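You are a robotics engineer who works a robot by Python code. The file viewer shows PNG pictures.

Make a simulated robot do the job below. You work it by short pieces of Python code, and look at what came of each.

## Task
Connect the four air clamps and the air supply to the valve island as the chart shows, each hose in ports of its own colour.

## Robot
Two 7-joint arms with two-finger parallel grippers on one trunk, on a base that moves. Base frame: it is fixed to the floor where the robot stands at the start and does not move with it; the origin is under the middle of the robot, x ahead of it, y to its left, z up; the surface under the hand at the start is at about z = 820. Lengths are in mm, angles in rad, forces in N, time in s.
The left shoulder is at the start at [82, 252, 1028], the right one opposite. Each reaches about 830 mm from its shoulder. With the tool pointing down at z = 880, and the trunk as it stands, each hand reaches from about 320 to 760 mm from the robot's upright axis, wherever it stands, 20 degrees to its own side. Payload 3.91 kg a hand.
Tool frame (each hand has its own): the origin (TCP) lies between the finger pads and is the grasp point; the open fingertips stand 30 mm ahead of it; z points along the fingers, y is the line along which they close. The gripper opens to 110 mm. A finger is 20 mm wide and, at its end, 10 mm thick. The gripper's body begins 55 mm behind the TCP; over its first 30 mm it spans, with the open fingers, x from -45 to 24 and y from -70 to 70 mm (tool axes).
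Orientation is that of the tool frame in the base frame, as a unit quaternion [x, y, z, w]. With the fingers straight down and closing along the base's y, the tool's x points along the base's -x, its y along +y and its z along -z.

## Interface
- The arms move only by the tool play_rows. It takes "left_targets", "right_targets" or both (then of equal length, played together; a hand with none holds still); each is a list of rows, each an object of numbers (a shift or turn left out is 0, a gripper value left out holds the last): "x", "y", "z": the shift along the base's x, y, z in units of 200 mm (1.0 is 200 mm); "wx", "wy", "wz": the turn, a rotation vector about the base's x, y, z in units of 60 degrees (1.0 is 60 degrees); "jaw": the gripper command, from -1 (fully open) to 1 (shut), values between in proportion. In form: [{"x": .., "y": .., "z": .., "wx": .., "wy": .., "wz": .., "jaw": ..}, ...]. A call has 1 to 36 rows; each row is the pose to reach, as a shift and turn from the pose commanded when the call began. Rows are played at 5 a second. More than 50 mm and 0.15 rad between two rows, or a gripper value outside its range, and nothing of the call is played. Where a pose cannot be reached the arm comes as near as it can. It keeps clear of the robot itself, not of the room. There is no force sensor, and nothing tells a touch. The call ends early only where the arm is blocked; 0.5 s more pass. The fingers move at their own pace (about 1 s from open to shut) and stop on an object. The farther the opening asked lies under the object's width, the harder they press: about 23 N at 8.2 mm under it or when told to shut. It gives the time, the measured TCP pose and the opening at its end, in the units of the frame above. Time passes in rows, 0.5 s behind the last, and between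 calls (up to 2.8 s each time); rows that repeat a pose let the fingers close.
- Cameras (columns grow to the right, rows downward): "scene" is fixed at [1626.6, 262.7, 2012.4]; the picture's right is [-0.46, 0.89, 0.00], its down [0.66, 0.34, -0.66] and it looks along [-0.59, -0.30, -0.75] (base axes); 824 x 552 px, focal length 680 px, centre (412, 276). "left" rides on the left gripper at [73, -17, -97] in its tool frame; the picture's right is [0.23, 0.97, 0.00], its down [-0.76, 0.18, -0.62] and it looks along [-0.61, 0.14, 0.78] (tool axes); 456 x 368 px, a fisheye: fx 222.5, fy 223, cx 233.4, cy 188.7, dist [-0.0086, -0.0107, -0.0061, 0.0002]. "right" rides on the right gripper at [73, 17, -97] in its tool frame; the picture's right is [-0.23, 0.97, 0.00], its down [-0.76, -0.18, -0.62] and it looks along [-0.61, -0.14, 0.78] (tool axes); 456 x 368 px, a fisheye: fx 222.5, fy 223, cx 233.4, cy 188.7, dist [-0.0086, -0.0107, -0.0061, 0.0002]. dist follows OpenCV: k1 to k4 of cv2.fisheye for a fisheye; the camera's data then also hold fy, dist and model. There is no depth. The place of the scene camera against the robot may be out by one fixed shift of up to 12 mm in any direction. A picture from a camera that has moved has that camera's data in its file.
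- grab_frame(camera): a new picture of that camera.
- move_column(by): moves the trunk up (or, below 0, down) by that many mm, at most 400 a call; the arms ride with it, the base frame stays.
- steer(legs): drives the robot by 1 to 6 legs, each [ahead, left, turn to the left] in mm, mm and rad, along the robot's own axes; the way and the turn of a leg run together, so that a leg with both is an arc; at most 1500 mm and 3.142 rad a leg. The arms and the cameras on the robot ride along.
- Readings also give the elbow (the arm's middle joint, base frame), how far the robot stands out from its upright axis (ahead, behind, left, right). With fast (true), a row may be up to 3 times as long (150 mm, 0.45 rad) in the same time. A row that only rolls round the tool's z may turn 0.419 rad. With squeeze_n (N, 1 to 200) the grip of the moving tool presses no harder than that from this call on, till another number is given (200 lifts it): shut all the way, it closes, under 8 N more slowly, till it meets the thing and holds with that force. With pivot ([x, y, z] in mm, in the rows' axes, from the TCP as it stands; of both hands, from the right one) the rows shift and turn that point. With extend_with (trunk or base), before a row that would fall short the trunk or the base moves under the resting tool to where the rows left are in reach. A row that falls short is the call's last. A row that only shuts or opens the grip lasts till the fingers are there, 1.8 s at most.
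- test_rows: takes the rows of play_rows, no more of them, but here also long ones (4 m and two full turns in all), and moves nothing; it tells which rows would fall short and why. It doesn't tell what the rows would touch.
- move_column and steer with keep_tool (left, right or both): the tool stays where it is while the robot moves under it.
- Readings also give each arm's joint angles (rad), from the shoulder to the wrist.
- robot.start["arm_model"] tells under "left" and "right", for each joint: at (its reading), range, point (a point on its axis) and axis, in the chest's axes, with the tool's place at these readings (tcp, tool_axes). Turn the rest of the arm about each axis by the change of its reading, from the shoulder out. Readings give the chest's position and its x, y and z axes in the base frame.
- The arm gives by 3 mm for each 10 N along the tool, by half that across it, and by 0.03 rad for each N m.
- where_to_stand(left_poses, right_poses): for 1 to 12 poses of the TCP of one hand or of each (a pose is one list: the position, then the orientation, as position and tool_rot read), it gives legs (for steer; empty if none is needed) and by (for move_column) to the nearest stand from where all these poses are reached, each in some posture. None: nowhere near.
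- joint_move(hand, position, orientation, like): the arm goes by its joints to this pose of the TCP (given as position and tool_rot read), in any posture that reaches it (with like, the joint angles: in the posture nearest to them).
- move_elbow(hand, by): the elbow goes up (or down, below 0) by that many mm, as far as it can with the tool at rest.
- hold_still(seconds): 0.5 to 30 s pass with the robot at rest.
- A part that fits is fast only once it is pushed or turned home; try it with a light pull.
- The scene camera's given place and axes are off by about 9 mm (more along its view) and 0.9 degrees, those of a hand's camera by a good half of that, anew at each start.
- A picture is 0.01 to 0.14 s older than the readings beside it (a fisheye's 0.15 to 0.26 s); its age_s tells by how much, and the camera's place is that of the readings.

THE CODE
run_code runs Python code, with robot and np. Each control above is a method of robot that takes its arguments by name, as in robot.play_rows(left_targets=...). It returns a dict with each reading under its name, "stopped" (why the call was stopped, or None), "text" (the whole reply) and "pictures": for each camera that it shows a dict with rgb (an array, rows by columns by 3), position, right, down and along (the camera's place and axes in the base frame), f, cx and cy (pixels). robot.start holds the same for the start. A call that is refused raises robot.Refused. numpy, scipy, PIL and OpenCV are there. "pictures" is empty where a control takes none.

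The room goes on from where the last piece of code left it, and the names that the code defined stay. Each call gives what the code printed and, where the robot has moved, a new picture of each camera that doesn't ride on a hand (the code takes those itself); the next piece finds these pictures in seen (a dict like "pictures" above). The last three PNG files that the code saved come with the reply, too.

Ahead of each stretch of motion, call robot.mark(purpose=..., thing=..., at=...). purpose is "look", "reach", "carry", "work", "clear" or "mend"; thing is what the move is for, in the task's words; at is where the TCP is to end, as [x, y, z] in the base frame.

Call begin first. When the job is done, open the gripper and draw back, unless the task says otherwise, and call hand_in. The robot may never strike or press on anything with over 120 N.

Request:
begin()

```text
The code runs in /workdir/runs/start0.
clock: 0.0
left_position: [363.1, 46.3, 1181.7]
left_tool_rot: [0.0, 1.0, 0.0, 0.0]
left_finger_gap: 110.0
left_joint angles: [2.77, 0.279, -1.197, 1.609, 2.239, -2.011, 1.597]
left_elbow: [345.7, 316.5, 1222.4]
right_position: [370.4, -224.5, 1155.5]
right_tool_rot: [0.001, 1.0, 0.0, 0.0]
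right_finger_gap: 110.3
right_joint angles: [0.375, 2.461, 0.885, 1.869, -0.597, 1.667, -2.274]
right_elbow: [161.9, -443.6, 1290.1]
trunk travel left (down, up): [-289.0, 225.0]
robot x, y, heading: [-2.5, 1.9, 0.003]
stands out: [431.0, 317.0, 388.0, 522.0]
chest position: [65.5, -0.0, 1039.7]
chest axes: [[0.8272, 0.0, -0.5619], [0.0, 1.0, 0.0], [0.5619, 0.0, 0.8272]]
at 0 s; pictures: scene
```

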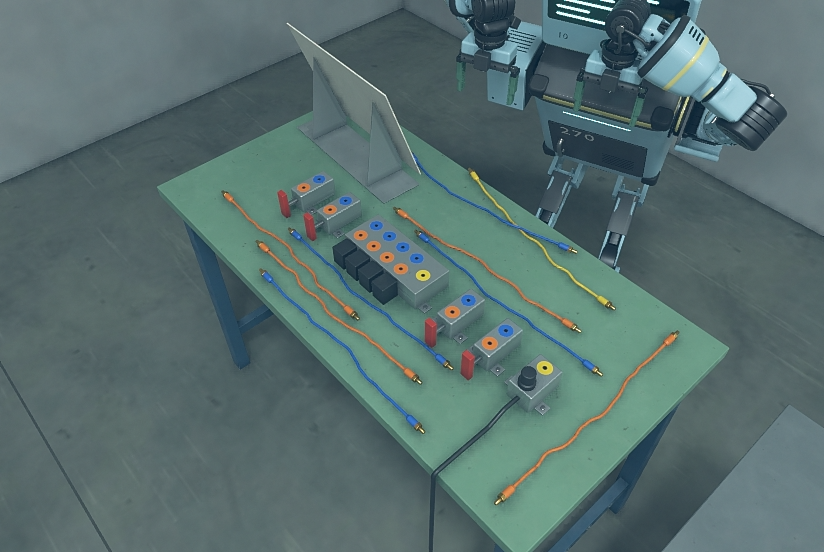

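```python
from PIL import Image
import json
print(robot.start.keys())
print(robot.start['text'])
print(robot.start['arm_model'])
P={}
for c in ['scene','left','right']:
    r=robot.grab_frame(camera=c)
    p=r['pictures'][c]; P[c]=p
    print(c,{k:v for k,v in p.items() if k!='rgb'})
    im=Image.fromarray(p['rgb']); im=im.resize((im.width*2,im.height*2),Image.LANCZOS); im.save(f'{c}0.png')
```

```text
dict_keys(['stopped', 'text', 'clock', 'left_position', 'left_tool_rot', 'left_finger_gap', 'left_joint angles', 'left_elbow', 'right_position', 'right_tool_rot', 'right_finger_gap', 'right_joint angles', 'right_elbow', 'trunk travel left (down, up)', 'robot x, y, heading', 'stands out', 'chest position', 'chest axes', 'pictures', 'arm_model'])
clock: 0.0
left_position: [363.1, 46.3, 1181.7]
left_tool_rot: [0.0, 1.0, 0.0, 0.0]
left_finger_gap: 110.0
left_joint angles: [2.77, 0.279, -1.197, 1.609, 2.239, -2.011, 1.597]
left_elbow: [345.7, 316.5, 1222.4]
right_position: [370.4, -224.5, 1155.5]
right_tool_rot: [0.001, 1.0, 0.0, 0.0]
right_finger_gap: 110.3
right_joint angles: [0.375, 2.461, 0.885, 1.869, -0.597, 1.667, -2.274]
right_elbow: [161.9, -443.6, 1290.1]
trunk travel left (down, up): [-289.0, 225.0]
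robot x, y, heading: [-2.5, 1.9, 0.003]
stands out: [431.0, 317.0, 388.0, 522.0]
chest position: [65.5, -0.0, 1039.7]
chest axes: [[0.8272, 0.0, -0.5619], [0.0, 1.0, 0.0], [0.5619, 0.0, 0.8272]]
{'left': {'at': [2.76931, 0.2796, -1.19764, 1.60832, 2.23873, -2.0101, 1.5975], 'range': [[-1.15192, 2.96706], [-0.40143, 2.56563], [-2.56563, 2.56563], [0.03491, 2.51327], [-2.86234, 2.86234], [-2.00713, 2.00713], [-3.00197, 3.00197]], 'point': [[20.0, 182.0, 0.0], [20.0, 252.0, 0.0], [54.9, 279.6, 89.4], [129.0, 317.0, 309.1], [113.7, 235.3, 369.6], [59.6, 46.3, 440.2], [90.5, 46.3, 394.8]], 'axis': [[0.0, -1.0, 0.0], [-0.9315, 0.0, 0.3637], [-0.3496, -0.276, -0.8953], [0.904, -0.3504, -0.2449], [0.2591, 0.9047, -0.3381], [-0.8269, 0.0269, -0.5617], [-0.5619, 0.0, 0.8272]], 'slides': [False, False, False, False, False, False, False], 'tcp': [166.3, 46.3, 283.1], 'tool_axes': [[-0.8272, 0.0002, -0.5619], [0.0002, 1.0, 0.0001], [0.5619, 0.0, -0.8272]]}, 'right': {'at': [0.37437, 2.46126, 0.88436, 1.86925, -0.59708, 1.66749, -2.27329], 'range': [[-1.15192, 2.96706], [-0.40143, 2.56563], [-2.56563, 2.56563], [0.03491, 2.51327], [-2.86234, 2.86234], [-2.00713, 2.00713], [-3.00197, 3.00197]], 'point': [[20.0, -182.0, 0.0], [20.0, -252.0, 0.0], [-8.4, -314.8, 72.2], [-62.3, -443.3, 261.3], [-19.8, -381.4, 331.5], [79.9, -222.7, 423.8], [110.8, -222.7, 378.3]], 'axis': [[0.0, -1.0, 0.0], [-0.9307, 0.0, -0.3657], [-0.2843, -0.6291, 0.7235], [-0.8657, 0.4927, 0.0882], [0.4773, 0.7597, 0.4416], [-0.6312, 0.6461, -0.4291], [0.5624, 0.0002, -0.8269]], 'slides': [False, False, False, False, False, False, False], 'tcp': [186.7, -222.6, 266.7], 'tool_axes': [[-0.8269, -0.0001, -0.5624], [-0.0002, 1.0, 0.0001], [0.5624, 0.0002, -0.8269]]}}
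scene {'position': array([1626.6,  262.7, 2012.4]), 'right': array([-0.4572,  0.8893,  0.    ]), 'down': array([ 0.6649,  0.3418, -0.6641]), 'along': array([-0.5906, -0.3037, -0.7476]), 'f': 680.5, 'cx': 412.0, 'cy': 276.0, 'age_s': 0.087}
left {'position': array([ 290.5,   29. , 1278.1]), 'right': array([-2.276e-01,  9.738e-01, -4.000e-04]), 'down': array([0.7613, 0.1782, 0.6233]), 'along': array([ 0.6071,  0.1415, -0.782 ]), 'f': 222.5, 'cx': 233.4, 'cy': 188.7, 'fy': 223.0, 'dist': array([-0.0086, -0.0107, -0.0061,  0.0002]), 'model': 'fisheye', 'age_s': 0.227}
right {'position': array([ 297.1, -205.6, 1253. ]), 'right': array([2.269e-01, 9.740e-01, 6.000e-04]), 'down': array([ 0.7613, -0.1777,  0.6236]), 'along': array([ 0.6074, -0.141 , -0.7818]), 'f': 222.5, 'cx': 233.4, 'cy': 188.7, 'fy': 223.0, 'dist': array([-0.0086, -0.0107, -0.0061,  0.0002]), 'model': 'fisheye', 'age_s': 0.229}
at 0 s; pictures: scene0.png, left0.png, right0.png
```

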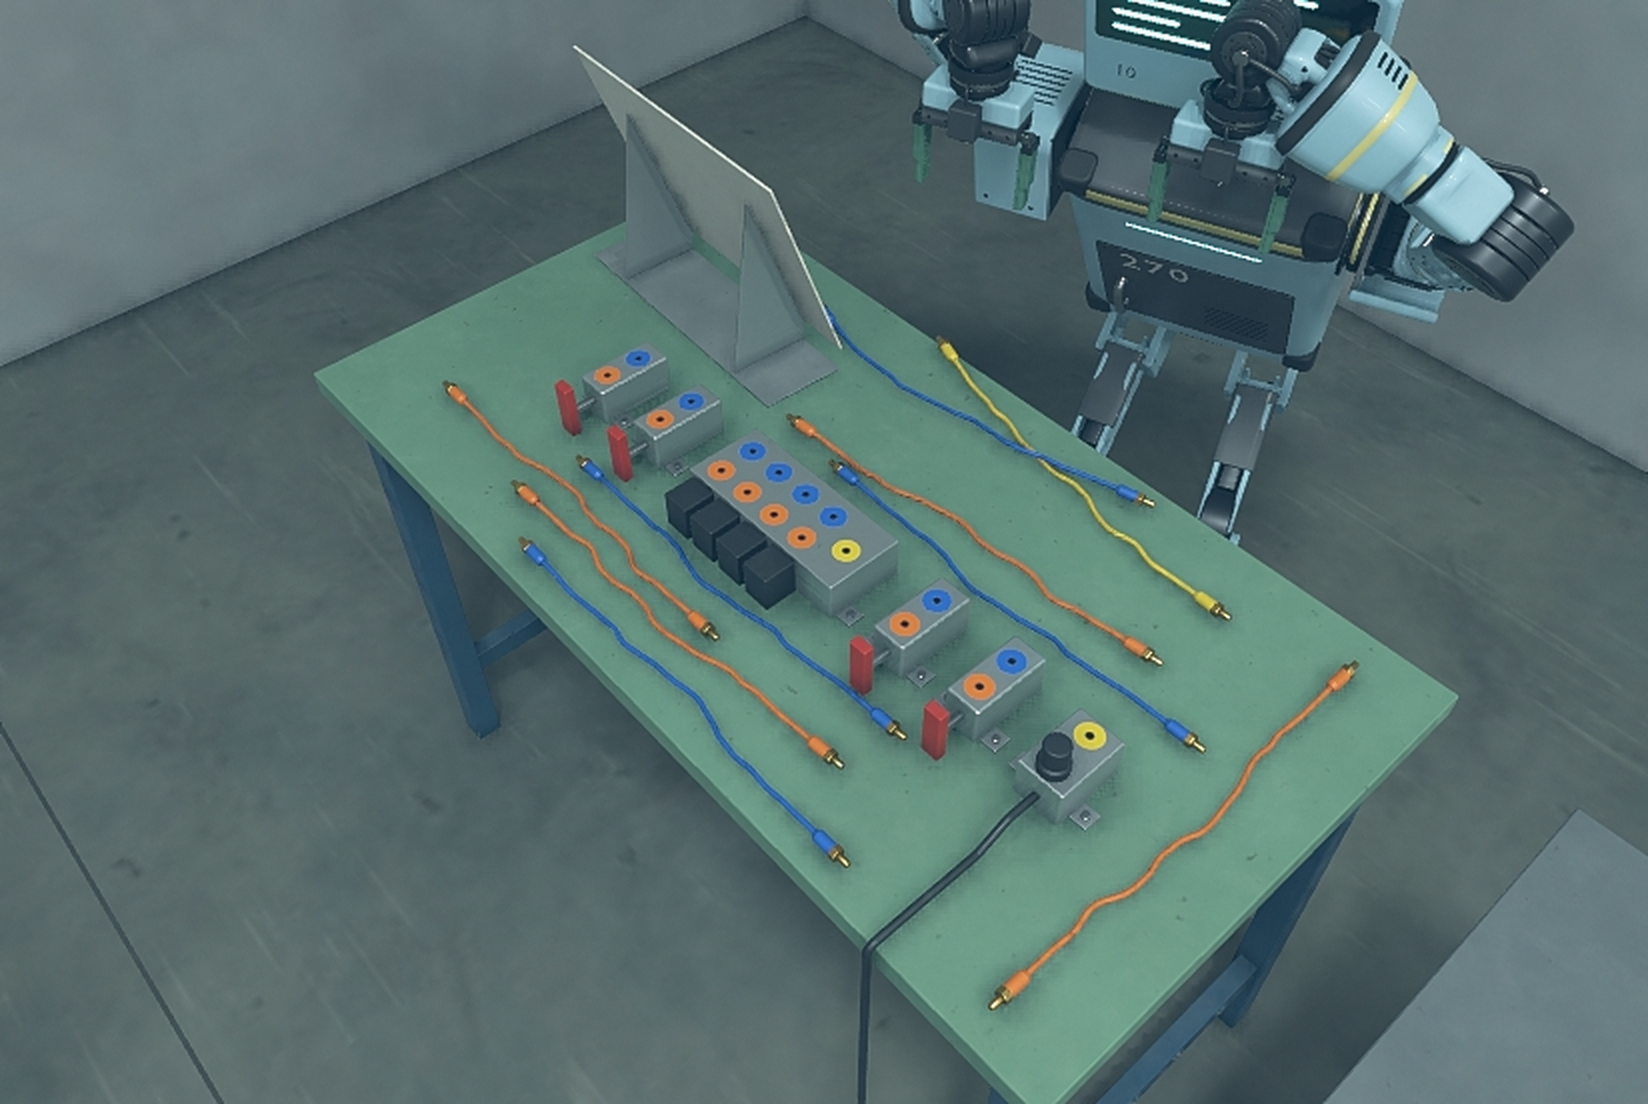

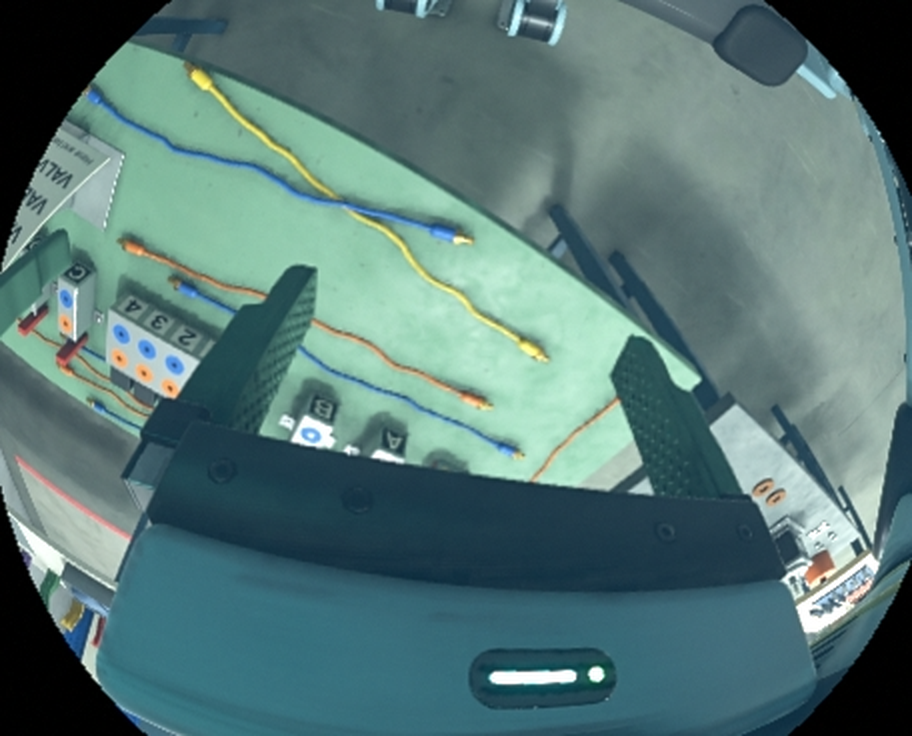

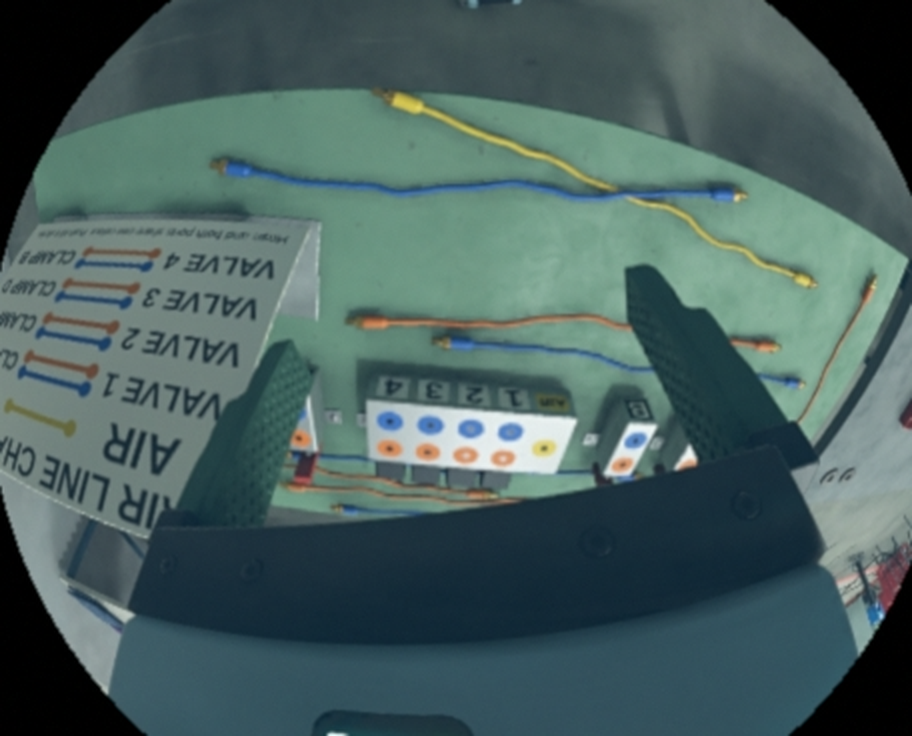

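```python
import cv2
from scipy.spatial.transform import Rotation as R
def ray(p,u,v):
    if p.get('model')=='fisheye':
        K=np.array([[p['f'],0,p['cx']],[0,p['fy'],p['cy']],[0,0,1.]])
        x=(u-p['cx'])/p['f']; y=(v-p['cy'])/p['fy']; td=np.hypot(x,y)
        k=p['dist']; th=td
        for _ in range(20):
            f=th*(1+k[0]*th**2+k[1]*th**4+k[2]*th**6+k[3]*th**8)-td
            df=1+3*k[0]*th**2+5*k[1]*th**4+7*k[2]*th**6+9*k[3]*th**8
            th-=f/df
        s=np.sin(th)/td if td>1e-9 else 1
        d=np.array([x*s,y*s,np.cos(th)])
    else:
        d=np.array([(u-p['cx'])/p['f'],(v-p['cy'])/p['f'],1.])
    w=d[0]*np.array(p['right'])+d[1]*np.array(p['down'])+d[2]*np.array(p['along'])
    return w/np.linalg.norm(w)
def onz(p,u,v,z):
    d=ray(p,u,v); o=np.array(p['position']); return o+d*(z-o[2])/d[2]
def proj(p,X):
    X=np.atleast_2d(np.array(X,float))-np.array(p['position'])
    c=np.stack([X@np.array(p['right']),X@np.array(p['down']),X@np.array(p['along'])],1)
    if p.get('model')=='fisheye':
        r=np.hypot(c[:,0],c[:,1]); th=np.arctan2(r,c[:,2]); k=p['dist']
        td=th*(1+k[0]*th**2+k[1]*th**4+k[2]*th**6+k[3]*th**8)
        o=np.stack([p['cx']+p['f']*td*c[:,0]/r,p['cy']+p['fy']*td*c[:,1]/r],1)
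    else:
        o=np.stack([p['cx']+p['f']*c[:,0]/c[:,2],p['cy']+p['f']*c[:,1]/c[:,2]],1)
    return o[0] if len(o)==1 else o
def tri(obs):
    A=np.zeros((3,3));b=np.zeros(3)
    for p,u,v in obs:
        d=ray(p,u,v);M=np.eye(3)-np.outer(d,d);A+=M;b+=M@np.array(p['position'])
    X=np.linalg.solve(A,b)
    return X,[np.round(proj(p,X)-[u,v],1) for p,u,v in obs]
def crop(p,box,s,name,rot=0):
    im=Image.fromarray(p['rgb']).crop(box); im=im.resize((im.width*s,im.height*s),Image.BICUBIC)
    if rot: im=im.rotate(rot,expand=True)
    im.save(name)
def topview(p,x0,x1,y0,y1,z,s=1.0):
    # up=+x, left=+y
    xs=np.arange(x1,x0,-1/s); ys=np.arange(y1,y0,-1/s)
    XX,YY=np.meshgrid(xs,ys,indexing='ij')
    uv=proj(p,np.stack([XX.ravel(),YY.ravel(),np.full(XX.size,z)],1)).astype(np.float32)
    return cv2.remap(p['rgb'],uv[:,0].reshape(XX.shape),uv[:,1].reshape(XX.shape),cv2.INTER_CUBIC)
crop(P['right'],(0,90,200,290),5,'a.png',180)
crop(P['left'],(0,50,150,230),6,'b.png',180)
tv=topview(P['scene'],150,1050,-800,700,820,1.0)
for x in range(200,1050,100):
    cv2.line(tv,(0,1050-x),(20,1050-x),(255,255,255),1); cv2.putText(tv,str(x),(22,1050-x+4),0,0.4,(255,255,255))
for y in range(-700,700,100):
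    cv2.line(tv,(700-y,0),(700-y,20),(255,255,255),1); cv2.putText(tv,str(y),(700-y-10,32),0,0.4,(255,255,255))
Image.fromarray(tv).save('c.png')
```

```text
at 0 s; pictures: a.png, b.png, c.png
```

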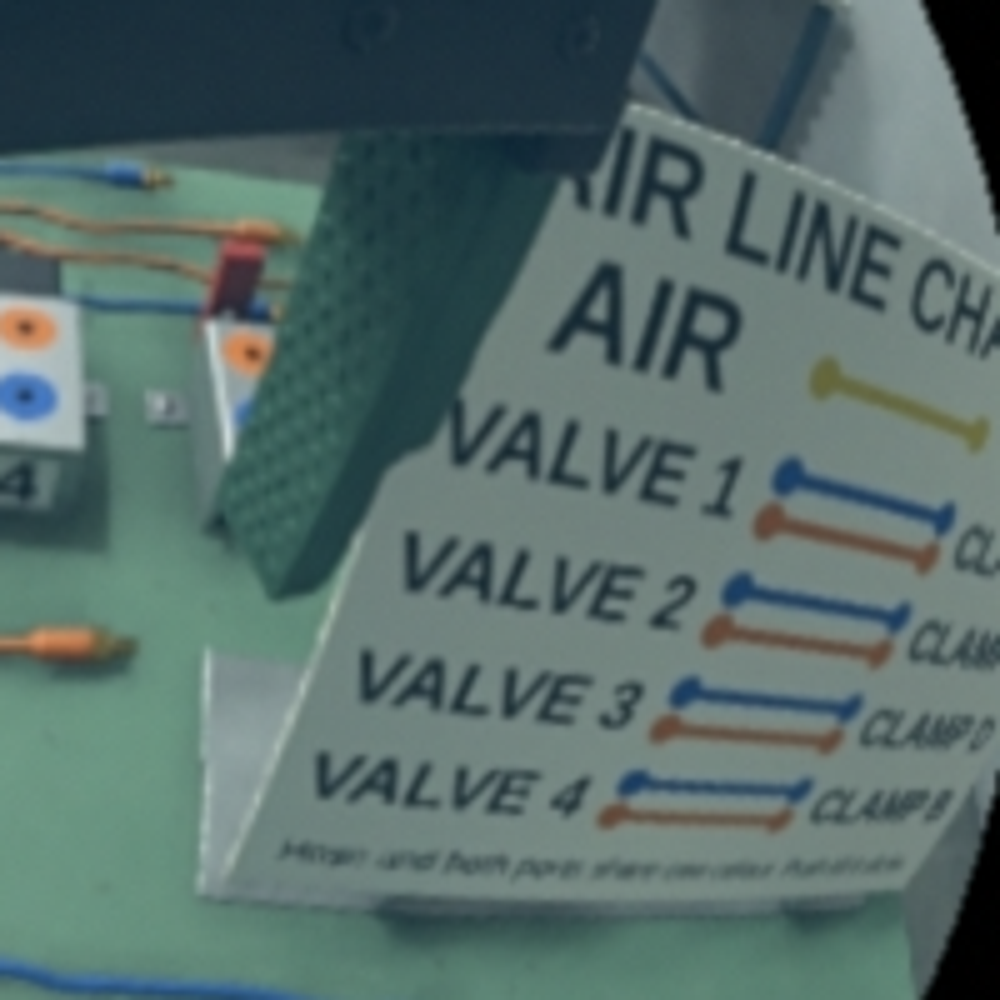

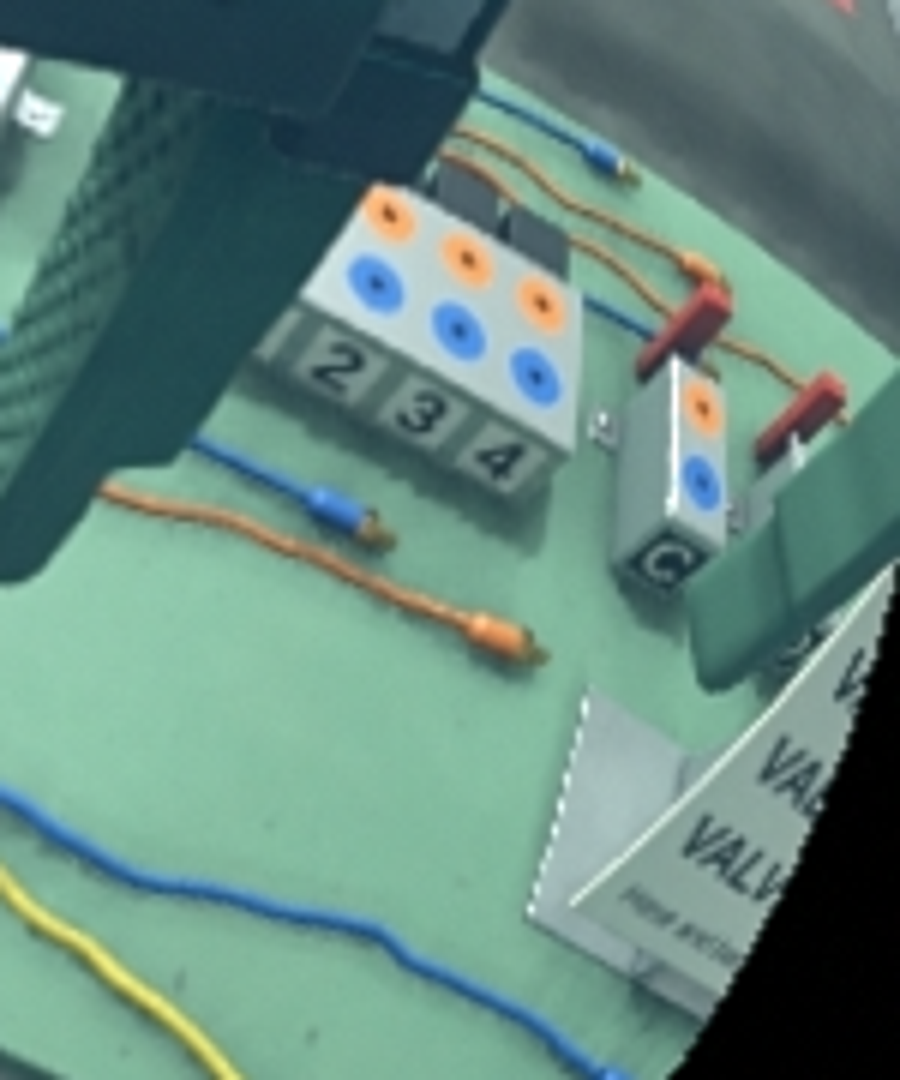

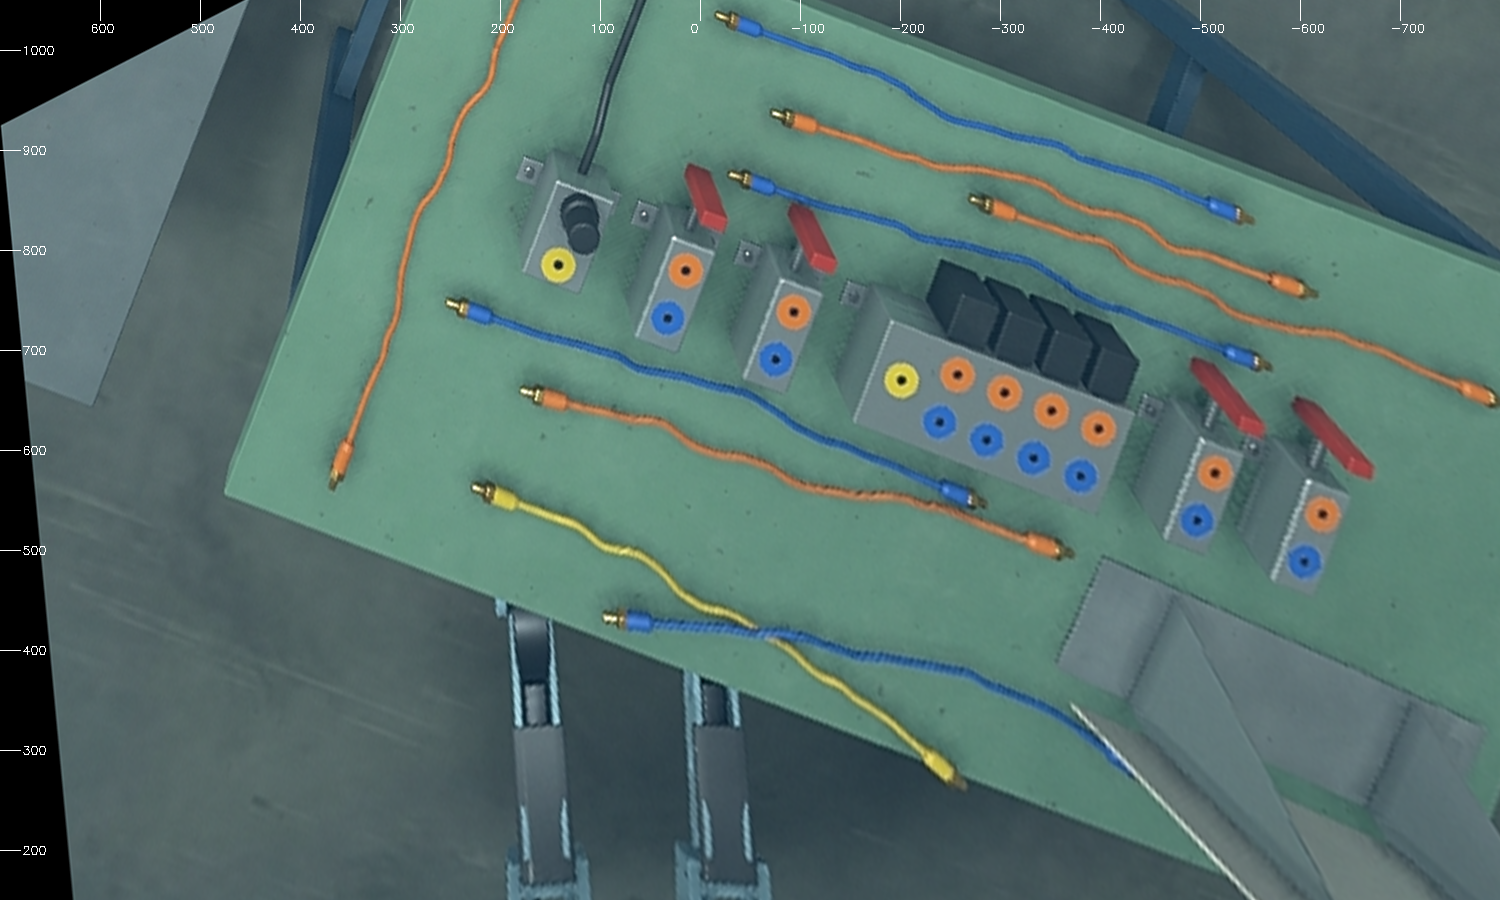

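```python
import datetime
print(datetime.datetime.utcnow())
def multi(c,n=8):
    ims=[];p=None
    for i in range(n):
        p=robot.grab_frame(camera=c)['pictures'][c]; ims.append(p['rgb'].astype(float))
    p=dict(p); p['rgb']=np.clip(np.mean(ims,0)+0.5,0,255).astype(np.uint8); p['sd']=np.std(ims,0).mean(); return p
for c in P: P[c]=multi(c); print(P[c]['sd'])
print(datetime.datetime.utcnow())
def gcrop(p,box,s,name,step=10):
    im=Image.fromarray(p['rgb']).crop(box); im=np.array(im.resize((im.width*s,im.height*s),Image.BICUBIC))
    for u in range((box[0]//step+1)*step,box[2],step):
        x=int((u-box[0]+0.5)*s); cv2.line(im,(x,0),(x,8),(255,255,255),1); cv2.putText(im,str(u),(x-12,20),0,0.38,(255,255,255))
    for v in range((box[1]//step+1)*step,box[3],step):
        y=int((v-box[1]+0.5)*s); cv2.line(im,(0,y),(8,y),(255,255,255),1); cv2.putText(im,str(v),(10,y+4),0,0.38,(255,255,255))
    Image.fromarray(im).save(name); return im
gcrop(P['scene'],(390,280,640,450),6,'a.png')
gcrop(P['scene'],(210,150,460,320),6,'b.png')
gcrop(P['right'],(160,140,360,260),7,'c.png')
```

```text
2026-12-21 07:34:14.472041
0.700011196100821
2.956236492178424
4.44514272902445
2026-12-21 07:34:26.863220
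at 0 s; pictures: a.png, b.png, c.png
```

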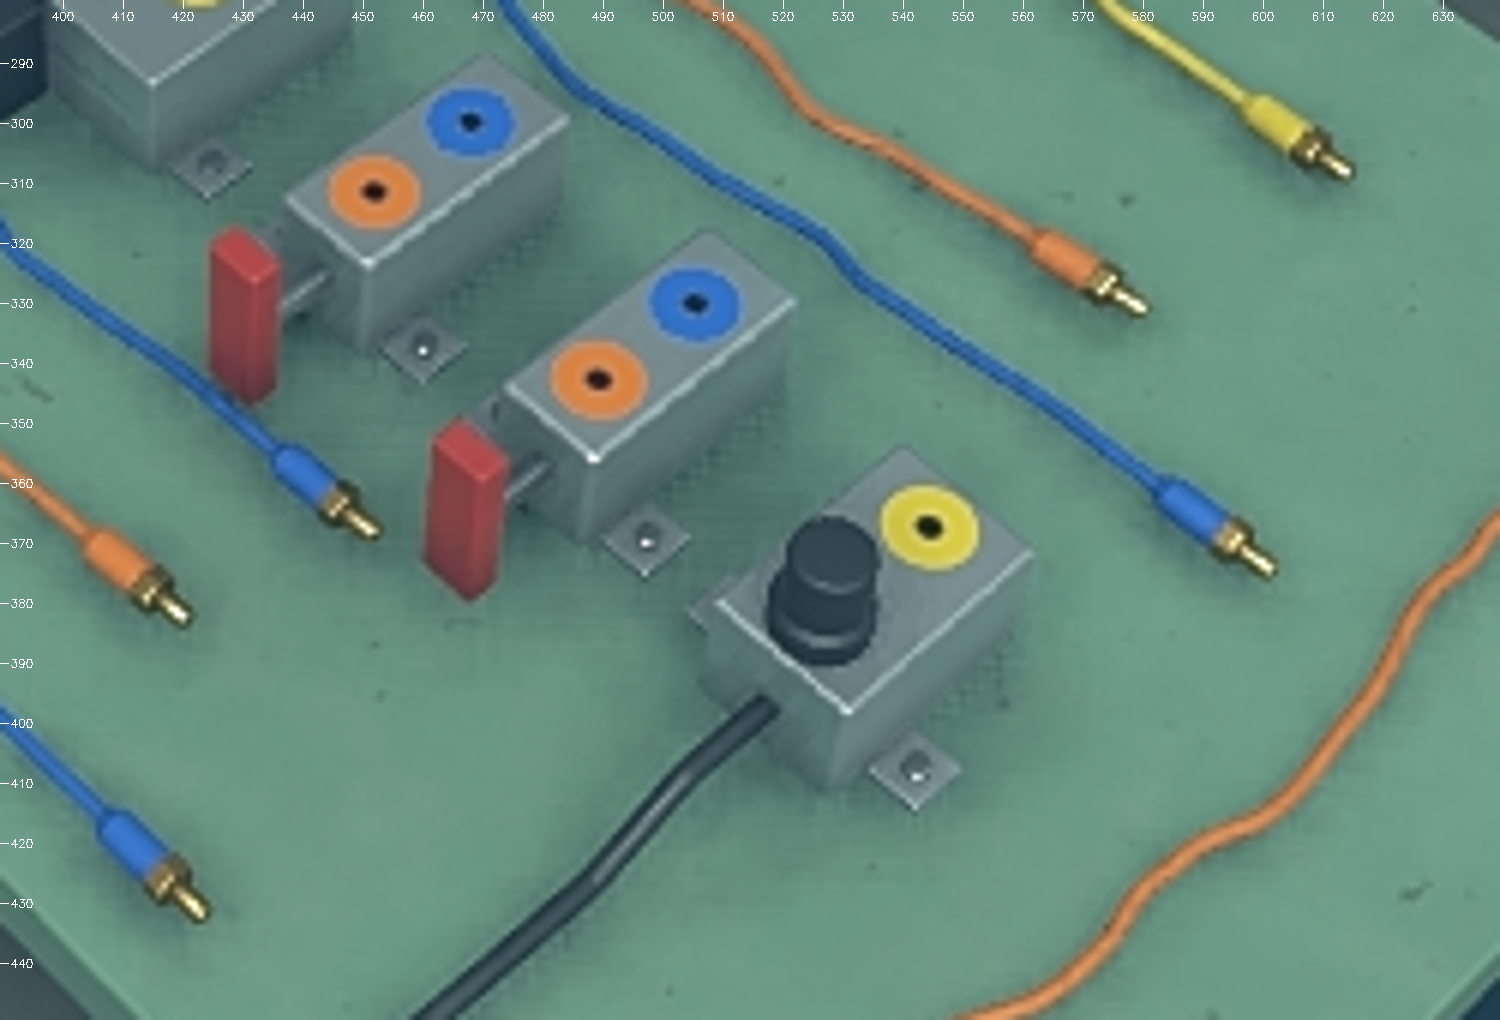

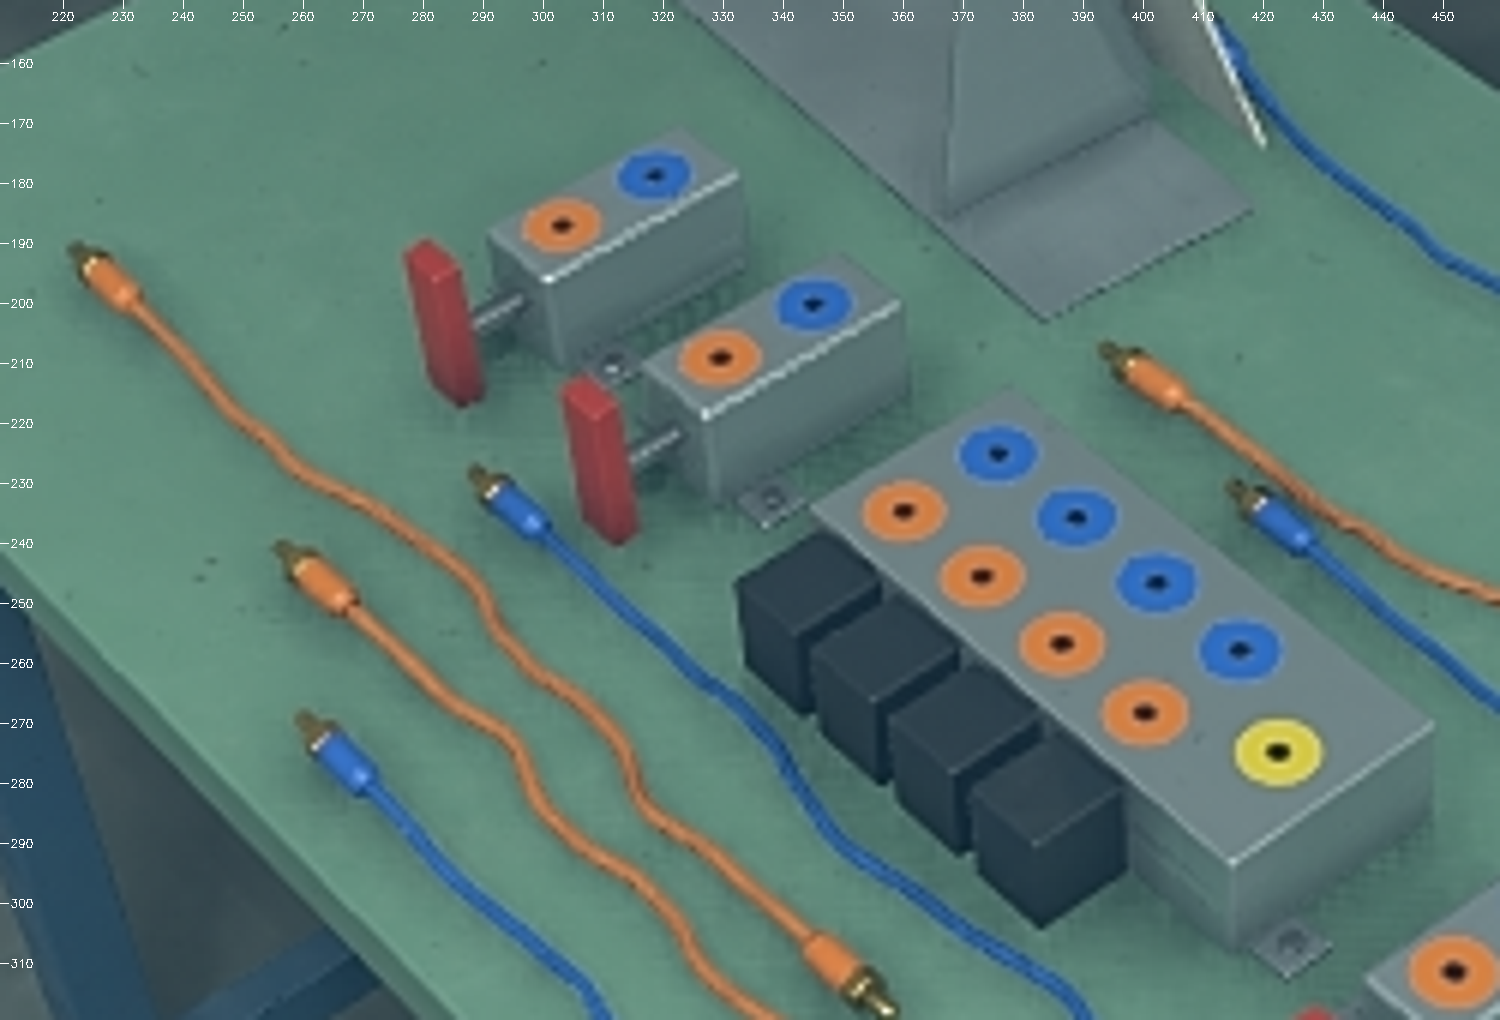

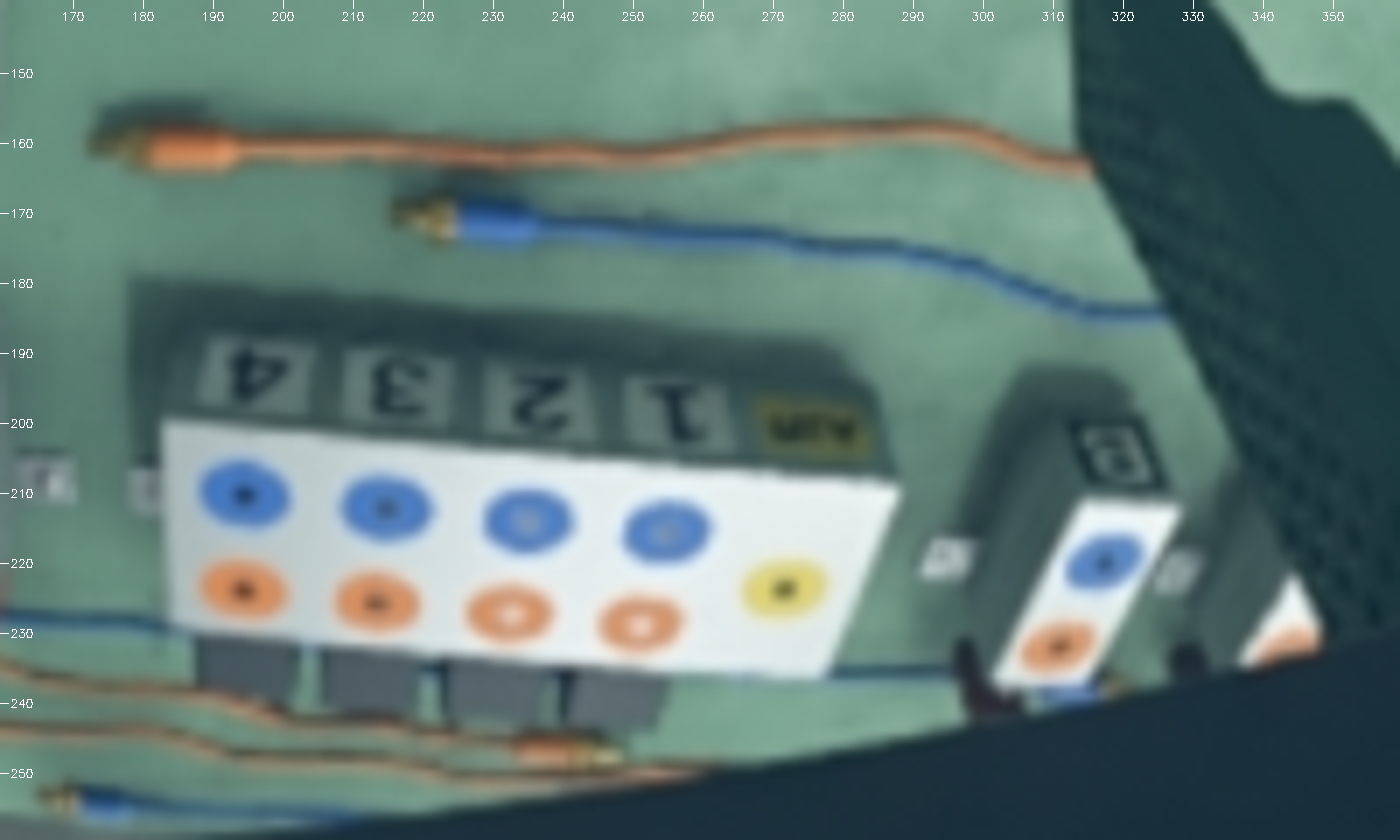

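```python
from scipy import ndimage as ndi
def cscore(rgb,col):
    f=rgb.astype(float); r,g,b=f[...,0],f[...,1],f[...,2]
    if col=='b': return b-(r+g)/2
    if col=='o': return r-(g+b)/2
    if col=='y': return np.minimum(r,g)-b
def blobs(p,col,th,minA=20,op=0):
    m=cscore(p['rgb'],col)>th
    if col=='o': m&=(p['rgb'][...,0].astype(int)-p['rgb'][...,1])>20
    if col=='y': m&=np.abs(p['rgb'][...,0].astype(int)-p['rgb'][...,1])<30
    m=ndi.binary_fill_holes(m)
    if op: m=cv2.morphologyEx(m.astype(np.uint8),cv2.MORPH_OPEN,cv2.getStructuringElement(cv2.MORPH_ELLIPSE,(op,op)))>0
    L,n=ndi.label(m); out=[]
    for i in range(1,n+1):
        ys,xs=np.nonzero(L==i)
        if len(xs)>=minA: out.append((round(xs.mean(),2),round(ys.mean(),2),len(xs)))
    return out
for c in P:
    for col in 'boy':
        print(c,col,[tuple(map(float,b)) for b in blobs(P[c],col,45,10,4)])
```

```text
scene b [(319.44, 179.43, 89.0), (346.03, 200.75, 99.0), (376.77, 225.88, 106.0), (298.06, 236.02, 66.0), (389.75, 236.17, 117.0), (425.38, 238.12, 64.0), (403.31, 247.17, 119.0), (563.25, 245.9, 60.0), (417.04, 258.47, 131.0), (269.27, 277.85, 74.0), (468.89, 300.38, 153.0), (506.34, 330.66, 170.0), (440.25, 358.13, 71.0), (588.56, 364.24, 79.0), (411.81, 419.94, 84.0)]
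scene o [(304.27, 187.65, 78.0), (284.28, 201.66, 145.0), (229.36, 197.33, 42.0), (330.52, 209.68, 87.0), (403.67, 214.04, 49.0), (310.51, 224.9, 174.0), (361.06, 235.54, 97.0), (373.96, 246.16, 108.0), (265.04, 247.58, 53.0), (387.45, 257.21, 112.0), (401.38, 268.95, 112.0), (349.15, 309.89, 47.0), (452.93, 312.04, 140.0), (431.22, 330.6, 216.0), (567.94, 322.87, 62.0), (669.67, 340.01, 82.0), (490.13, 343.3, 152.0), (468.28, 363.41, 243.0), (409.57, 372.71, 63.0), (509.22, 491.11, 100.0)]
scene y [(475.53, 176.1, 51.0), (423.46, 275.43, 124.0), (603.4, 300.48, 63.0), (545.41, 367.91, 177.0)]
left b [(48.61, 49.16, 44.0), (194.54, 108.17, 41.0), (220.79, 116.06, 82.0), (95.5, 145.85, 48.0), (33.6, 149.47, 45.0), (61.16, 166.93, 67.0), (74.08, 174.47, 72.0), (87.65, 182.34, 79.0), (156.19, 217.62, 53.0), (253.5, 224.71, 24.0), (39.97, 316.84, 131.0), (68.62, 360.08, 26.0)]
left o [(67.91, 124.34, 35.0), (33.45, 161.79, 33.0), (60.17, 178.95, 41.0), (32.48, 181.14, 21.0), (72.45, 186.35, 49.0), (85.69, 194.04, 49.0), (239.46, 201.15, 13.0), (409.55, 285.32, 84.0)]
left y [(101.6, 39.81, 78.0), (266.56, 174.73, 62.0)]
right b [(120.98, 85.43, 93.0), (361.26, 97.59, 61.0), (329.46, 97.15, 13.0), (232.15, 172.25, 59.0), (42.46, 194.15, 13.0), (195.5, 210.72, 96.0), (215.75, 212.67, 97.0), (235.78, 214.47, 91.0), (255.54, 216.15, 80.0), (318.08, 220.2, 60.0), (437.87, 306.85, 46.0)]
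right o [(187.85, 161.69, 55.0), (151.33, 219.38, 52.0), (195.29, 224.22, 76.0), (214.25, 226.09, 75.0), (233.14, 227.71, 65.0), (252.02, 229.34, 59.0), (311.77, 232.25, 44.0), (151.31, 241.55, 42.0), (444.47, 298.65, 17.0)]
right y [(204.3, 51.84, 120.0), (402.51, 140.23, 35.0), (272.4, 224.07, 75.0)]
at 0 s; pictures: none, as the robot has not moved
```

```python
from scipy.optimize import least_squares
def refine(p,col,u,v,rad=9):
    s=cscore(p['rgb'],col); S=4
    x0,y0=int(u)-rad,int(v)-rad
    sub=cv2.resize(s[y0:y0+2*rad+1,x0:x0+2*rad+1].astype(np.float32),None,fx=S,fy=S,interpolation=cv2.INTER_CUBIC)
    bg=np.median(np.concatenate([sub[0],sub[-1],sub[:,0],sub[:,-1]])); hi=np.percentile(sub,93)
    m=ndi.binary_fill_holes(sub>(bg+hi)/2)
    L,n=ndi.label(m); l=L[int((v-y0+.5)*S),int((u-x0+.5)*S)]
    ys,xs=np.nonzero(L==l)
    return ((xs.mean()+.5)/S-.5+x0,(ys.mean()+.5)/S-.5+y0)
sc={'Db':(319,179),'Cb':(345.5,200),'4b':(376,225),'3b':(389,235.5),'2b':(402.5,246.5),'1b':(416.5,258),'Bb':(468,300),'Ab':(505.5,330),
'Do':(303.5,187),'Co':(330,209),'4o':(360,235),'3o':(373,245.5),'2o':(387,256.5),'1o':(400.5,268),'Bo':(452,311),'Ao':(489.5,342.5),'Iy':(422.5,275),'Sy':(544.5,367)}
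rc={'4b':(194.5,210),'3b':(215,212),'2b':(235,214),'1b':(255,215.5),'Bb':(317.3,219.7),'4o':(194.5,223.7),'3o':(213.5,225.5),'2o':(232.5,227),'1o':(251.3,228.7),'Bo':(311,231.8),'Iy':(271.8,223.5)}
lc={'Cb':(33,149),'4b':(60.5,166.3),'3b':(73.3,174),'2b':(87,182),'Bb':(155.5,217),'Co':(32.7,161.3),'4o':(59.5,178.5),'3o':(71.7,185.8),'2o':(85,193.5)}
OB={}
for c,d,rad in (('scene',sc,10),('right',rc,8),('left',lc,7)):
    for k,(u,v) in d.items():
        OB.setdefault(k,{})[c]=refine(P[c],k[1],u,v,rad)
for k,o in OB.items():
    if len(o)>1:
        X,e=tri([(P[c],*uv) for c,uv in o.items()]); print(k,X.round(1),e)
for nm,o in {'yR':dict(scene=(474.8,175.4),left=(101,39.2),right=(203.6,51.2)),'yL':dict(scene=(602.7,299.8),left=(266,174),right=(402,139.6)),
  'b1L':dict(scene=(562.6,245.3),left=(220,115.5),right=(360.6,97)),'o1R':dict(scene=(402.5,213),left=(67.3,123.7),right=(187.2,161)),
  'b2R':dict(scene=(424.2,237.2),left=(94.8,145.2),right=(231,171.4))}.items():
    X,e=tri([(P[c],*uv) for c,uv in o.items()]); print(nm,X.round(1),e); OB[nm]=o
```

```text
Cb [ 583.9 -462.9  885.1] [array([-1.4, -2.4]), array([ 2. , -0.1])]
4b [ 624.6 -362.4  883.2] [array([-4.8, -3.6]), array([ 5. , -1.3]), array([ 0.8, -1.2])]
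3b [ 641.9 -318.5  882.4] [array([-5.2, -3.5]), array([ 5. , -1.3]), array([ 1. , -1.2])]
2b [ 659.2 -274.4  881.7] [array([-5.6, -3.3]), array([ 4.8, -1.2]), array([ 1.3, -1.2])]
1b [ 675.6 -229.1  877.3] [array([-5.4, -2.3]), array([ 4.9, -2.6])]
Bb [738.3 -75.2 878.5] [array([-7.2, -2.3]), array([ 3.6, -0.6]), array([ 2.6, -1. ])]
Co [ 628.3 -480.4  884.8] [array([-1.5, -2.5]), array([ 2. , -0.2])]
4o [ 669.1 -379.5  882.9] [array([-4.7, -3.8]), array([ 4.5, -1.2]), array([ 0.8, -1.1])]
3o [ 686.3 -335.5  882.3] [array([-5.1, -3.7]), array([ 4.5, -1.1]), array([ 1. , -1.2])]
2o [ 703.7 -291.6  881.5] [array([-5.6, -3.6]), array([ 4.3, -1.1]), array([ 1.3, -1.1])]
1o [ 720.2 -246.2  877.3] [array([-5.2, -2.5]), array([ 4.5, -2.4])]
Bo [782.1 -89.4 875.1] [array([-5.8, -1.2]), array([ 4.2, -1.9])]
Iy [ 715.7 -192.7  876.5] [array([-5.5, -2. ]), array([ 4.6, -2.3])]
yR [ 306.5 -245.6  838.9] [array([-5.9, -1.7]), array([ 0.4, -2.1]), array([ 8.7, -1.7])]
yL [569.2 185.2 831.1] [array([-6.5,  0.6]), array([ 3.6, -1.1]), array([2.1, 0.6])]
b1L [446.7  46.1 831.5] [array([-7.2, -0. ]), array([ 4.4, -1.8]), array([3.8, 0.5])]
o1R [ 518.6 -347.6  839.8] [array([-4.8, -3.1]), array([ 0.5, -1.1]), array([ 5.8, -1.6])]
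b2R [ 570.8 -261.6  837.3] [array([-5.4, -2.5]), array([ 0.7, -1.6]), array([ 5.7, -0.9])]
at 0 s; pictures: none, as the robot has not moved
```

```python
def adj(p,d):
    q=dict(p); Rm=R.from_rotvec(d[3:]).as_matrix()
    q['position']=np.array(p['position'])+d[:3]
    A=np.stack([p['right'],p['down'],p['along']],1); U,_,Vt=np.linalg.svd(A); A=Rm@(U@Vt)
    q['right'],q['down'],q['along']=A.T; return q
keys=list(OB); ports=[k for k in keys if len(k)==2 and k[1] in 'boy' and k not in('yR','yL')]
def unpack(x):
    cams={c:adj(P[c],x[6*i:6*i+6]) for i,c in enumerate(['scene','left','right'])}
    zp,zs=x[18:20]; pts={k:np.array([x[20+2*i],x[21+2*i],zp if k in ports else zs]) for i,k in enumerate(keys)}
    return cams,pts
def res(x):
    cams,pts=unpack(x); r=[]
    for k in keys:
        for c,uv in OB[k].items(): r+=list((proj(cams[c],pts[k])-uv)/(0.2 if k in ports else 0.7))
    r+=list(x[0:3]/8)+list(x[3:6]/0.009)+list(x[6:9]/3)+list(x[9:12]/0.005)+list(x[12:15]/3)+list(x[15:18]/0.005)
    return np.array(r)
x0=np.zeros(20+2*len(keys)); x0[18:20]=[880,830]
for i,k in enumerate(keys): x0[20+2*i:22+2*i]=onz(P['scene'],*OB[k]['scene'],880 if k in ports else 830)[:2]
s=least_squares(res,x0,x_scale='jac'); cams,pts=unpack(s.x)
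print(s.cost,s.x[:20].round(4))
dv=pts['1b']-pts['4b']+pts['1o']-pts['4o']+pts['Ab']-pts['Db']+pts['Ao']-pts['Do']; dv/=np.linalg.norm(dv)
YAW=np.arctan2(-dv[0],dv[1]); print('yaw',YAW,np.degrees(YAW))
RT=R.from_euler('z',YAW).as_matrix()
toT=lambda X: np.array(X)@RT
toB=lambda X: np.array(X)@RT.T
for k in keys: print(k,pts[k].round(1),toT(pts[k]).round(1))
SC=cams['scene']
for nm,uv in dict(c1=(157.5,187.5),c2=(728,348.5),c3=(312,112.5),c4=(432,474),base1=(383.5,203),base2=(418,184.5),base3=(298,129)).items(): print(nm,toT(onz(SC,*uv,820)).round(0))
gcrop(P['scene'],(270,10,440,210),6,'a.png'); gcrop(P['right'],(0,90,180,290),6,'b.png');gcrop(P['left'],(0,20,150,170),6,'c.png')
```

```text
11.364784903736345 [ 5.418000e-01 -1.096260e+01  7.469100e+00 -3.800000e-03 -6.100000e-03
  7.500000e-03 -2.024600e+00 -1.260700e+00  1.993600e+00 -1.600000e-03
  6.200000e-03  4.700000e-03  1.948300e+00  2.802300e+00 -3.043900e+00
  2.300000e-03 -3.200000e-03 -2.600000e-03  8.761560e+02  8.316694e+02]
yaw -0.3587175091358849 -20.552999310931757
Db [ 552.3 -589.6  876.2] [ 724.1 -358.2  876.2]
Cb [ 591.  -486.5  876.2] [ 724.1 -248.1  876.2]
4b [ 633.  -374.7  876.2] [ 724.2 -128.6  876.2]
3b [ 649.8 -329.5  876.2] [724.2 -80.4 876.2]
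2b [ 666.7 -284.4  876.2] [724.1 -32.2 876.2]
1b [ 683.6 -239.3  876.2] [724.1  15.9 876.2]
Bb [742.3 -82.4 876.2] [724.  183.4 876.2]
Ab [781.4  21.4 876.2] [724.2 294.4 876.2]
Do [ 597.4 -606.6  876.2] [ 772.3 -358.2  876.2]
Co [ 636.3 -503.6  876.2] [ 772.6 -248.1  876.2]
4o [ 678.1 -391.7  876.2] [ 772.5 -128.7  876.2]
3o [ 695.  -346.5  876.2] [772.4 -80.5 876.2]
2o [ 711.8 -301.6  876.2] [772.4 -32.5 876.2]
1o [ 728.8 -256.4  876.2] [772.4  15.8 876.2]
Bo [787.6 -99.3 876.2] [772.3 183.5 876.2]
Ao [826.6   4.3 876.2] [772.5 294.2 876.2]
Iy [ 723.1 -202.6  876.2] [748.2  64.2 876.2]
Sy [831.3 126.2 876.2] [734.1 410.  876.2]
yR [ 308.2 -257.   831.7] [ 378.8 -132.5  831.7]
yL [568.7 175.6 831.7] [470.8 364.1 831.7]
b1L [448.   37.2 831.7] [406.4 192.1 831.7]
o1R [ 524.7 -360.3  831.7] [ 617.8 -153.1  831.7]
b2R [ 576.4 -271.8  831.7] [635.2 -52.1 831.7]
c1 [1029. -676.  820.]
c2 [371. 622. 820.]
c3 [ 523. -672.  820.]
c4 [1037.  407.  820.]
base1 [ 622. -225.  820.]
base2 [ 507. -218.  820.]
base3 [ 601. -634.  820.]
at 0 s; pictures: a.png, b.png, c.png
```

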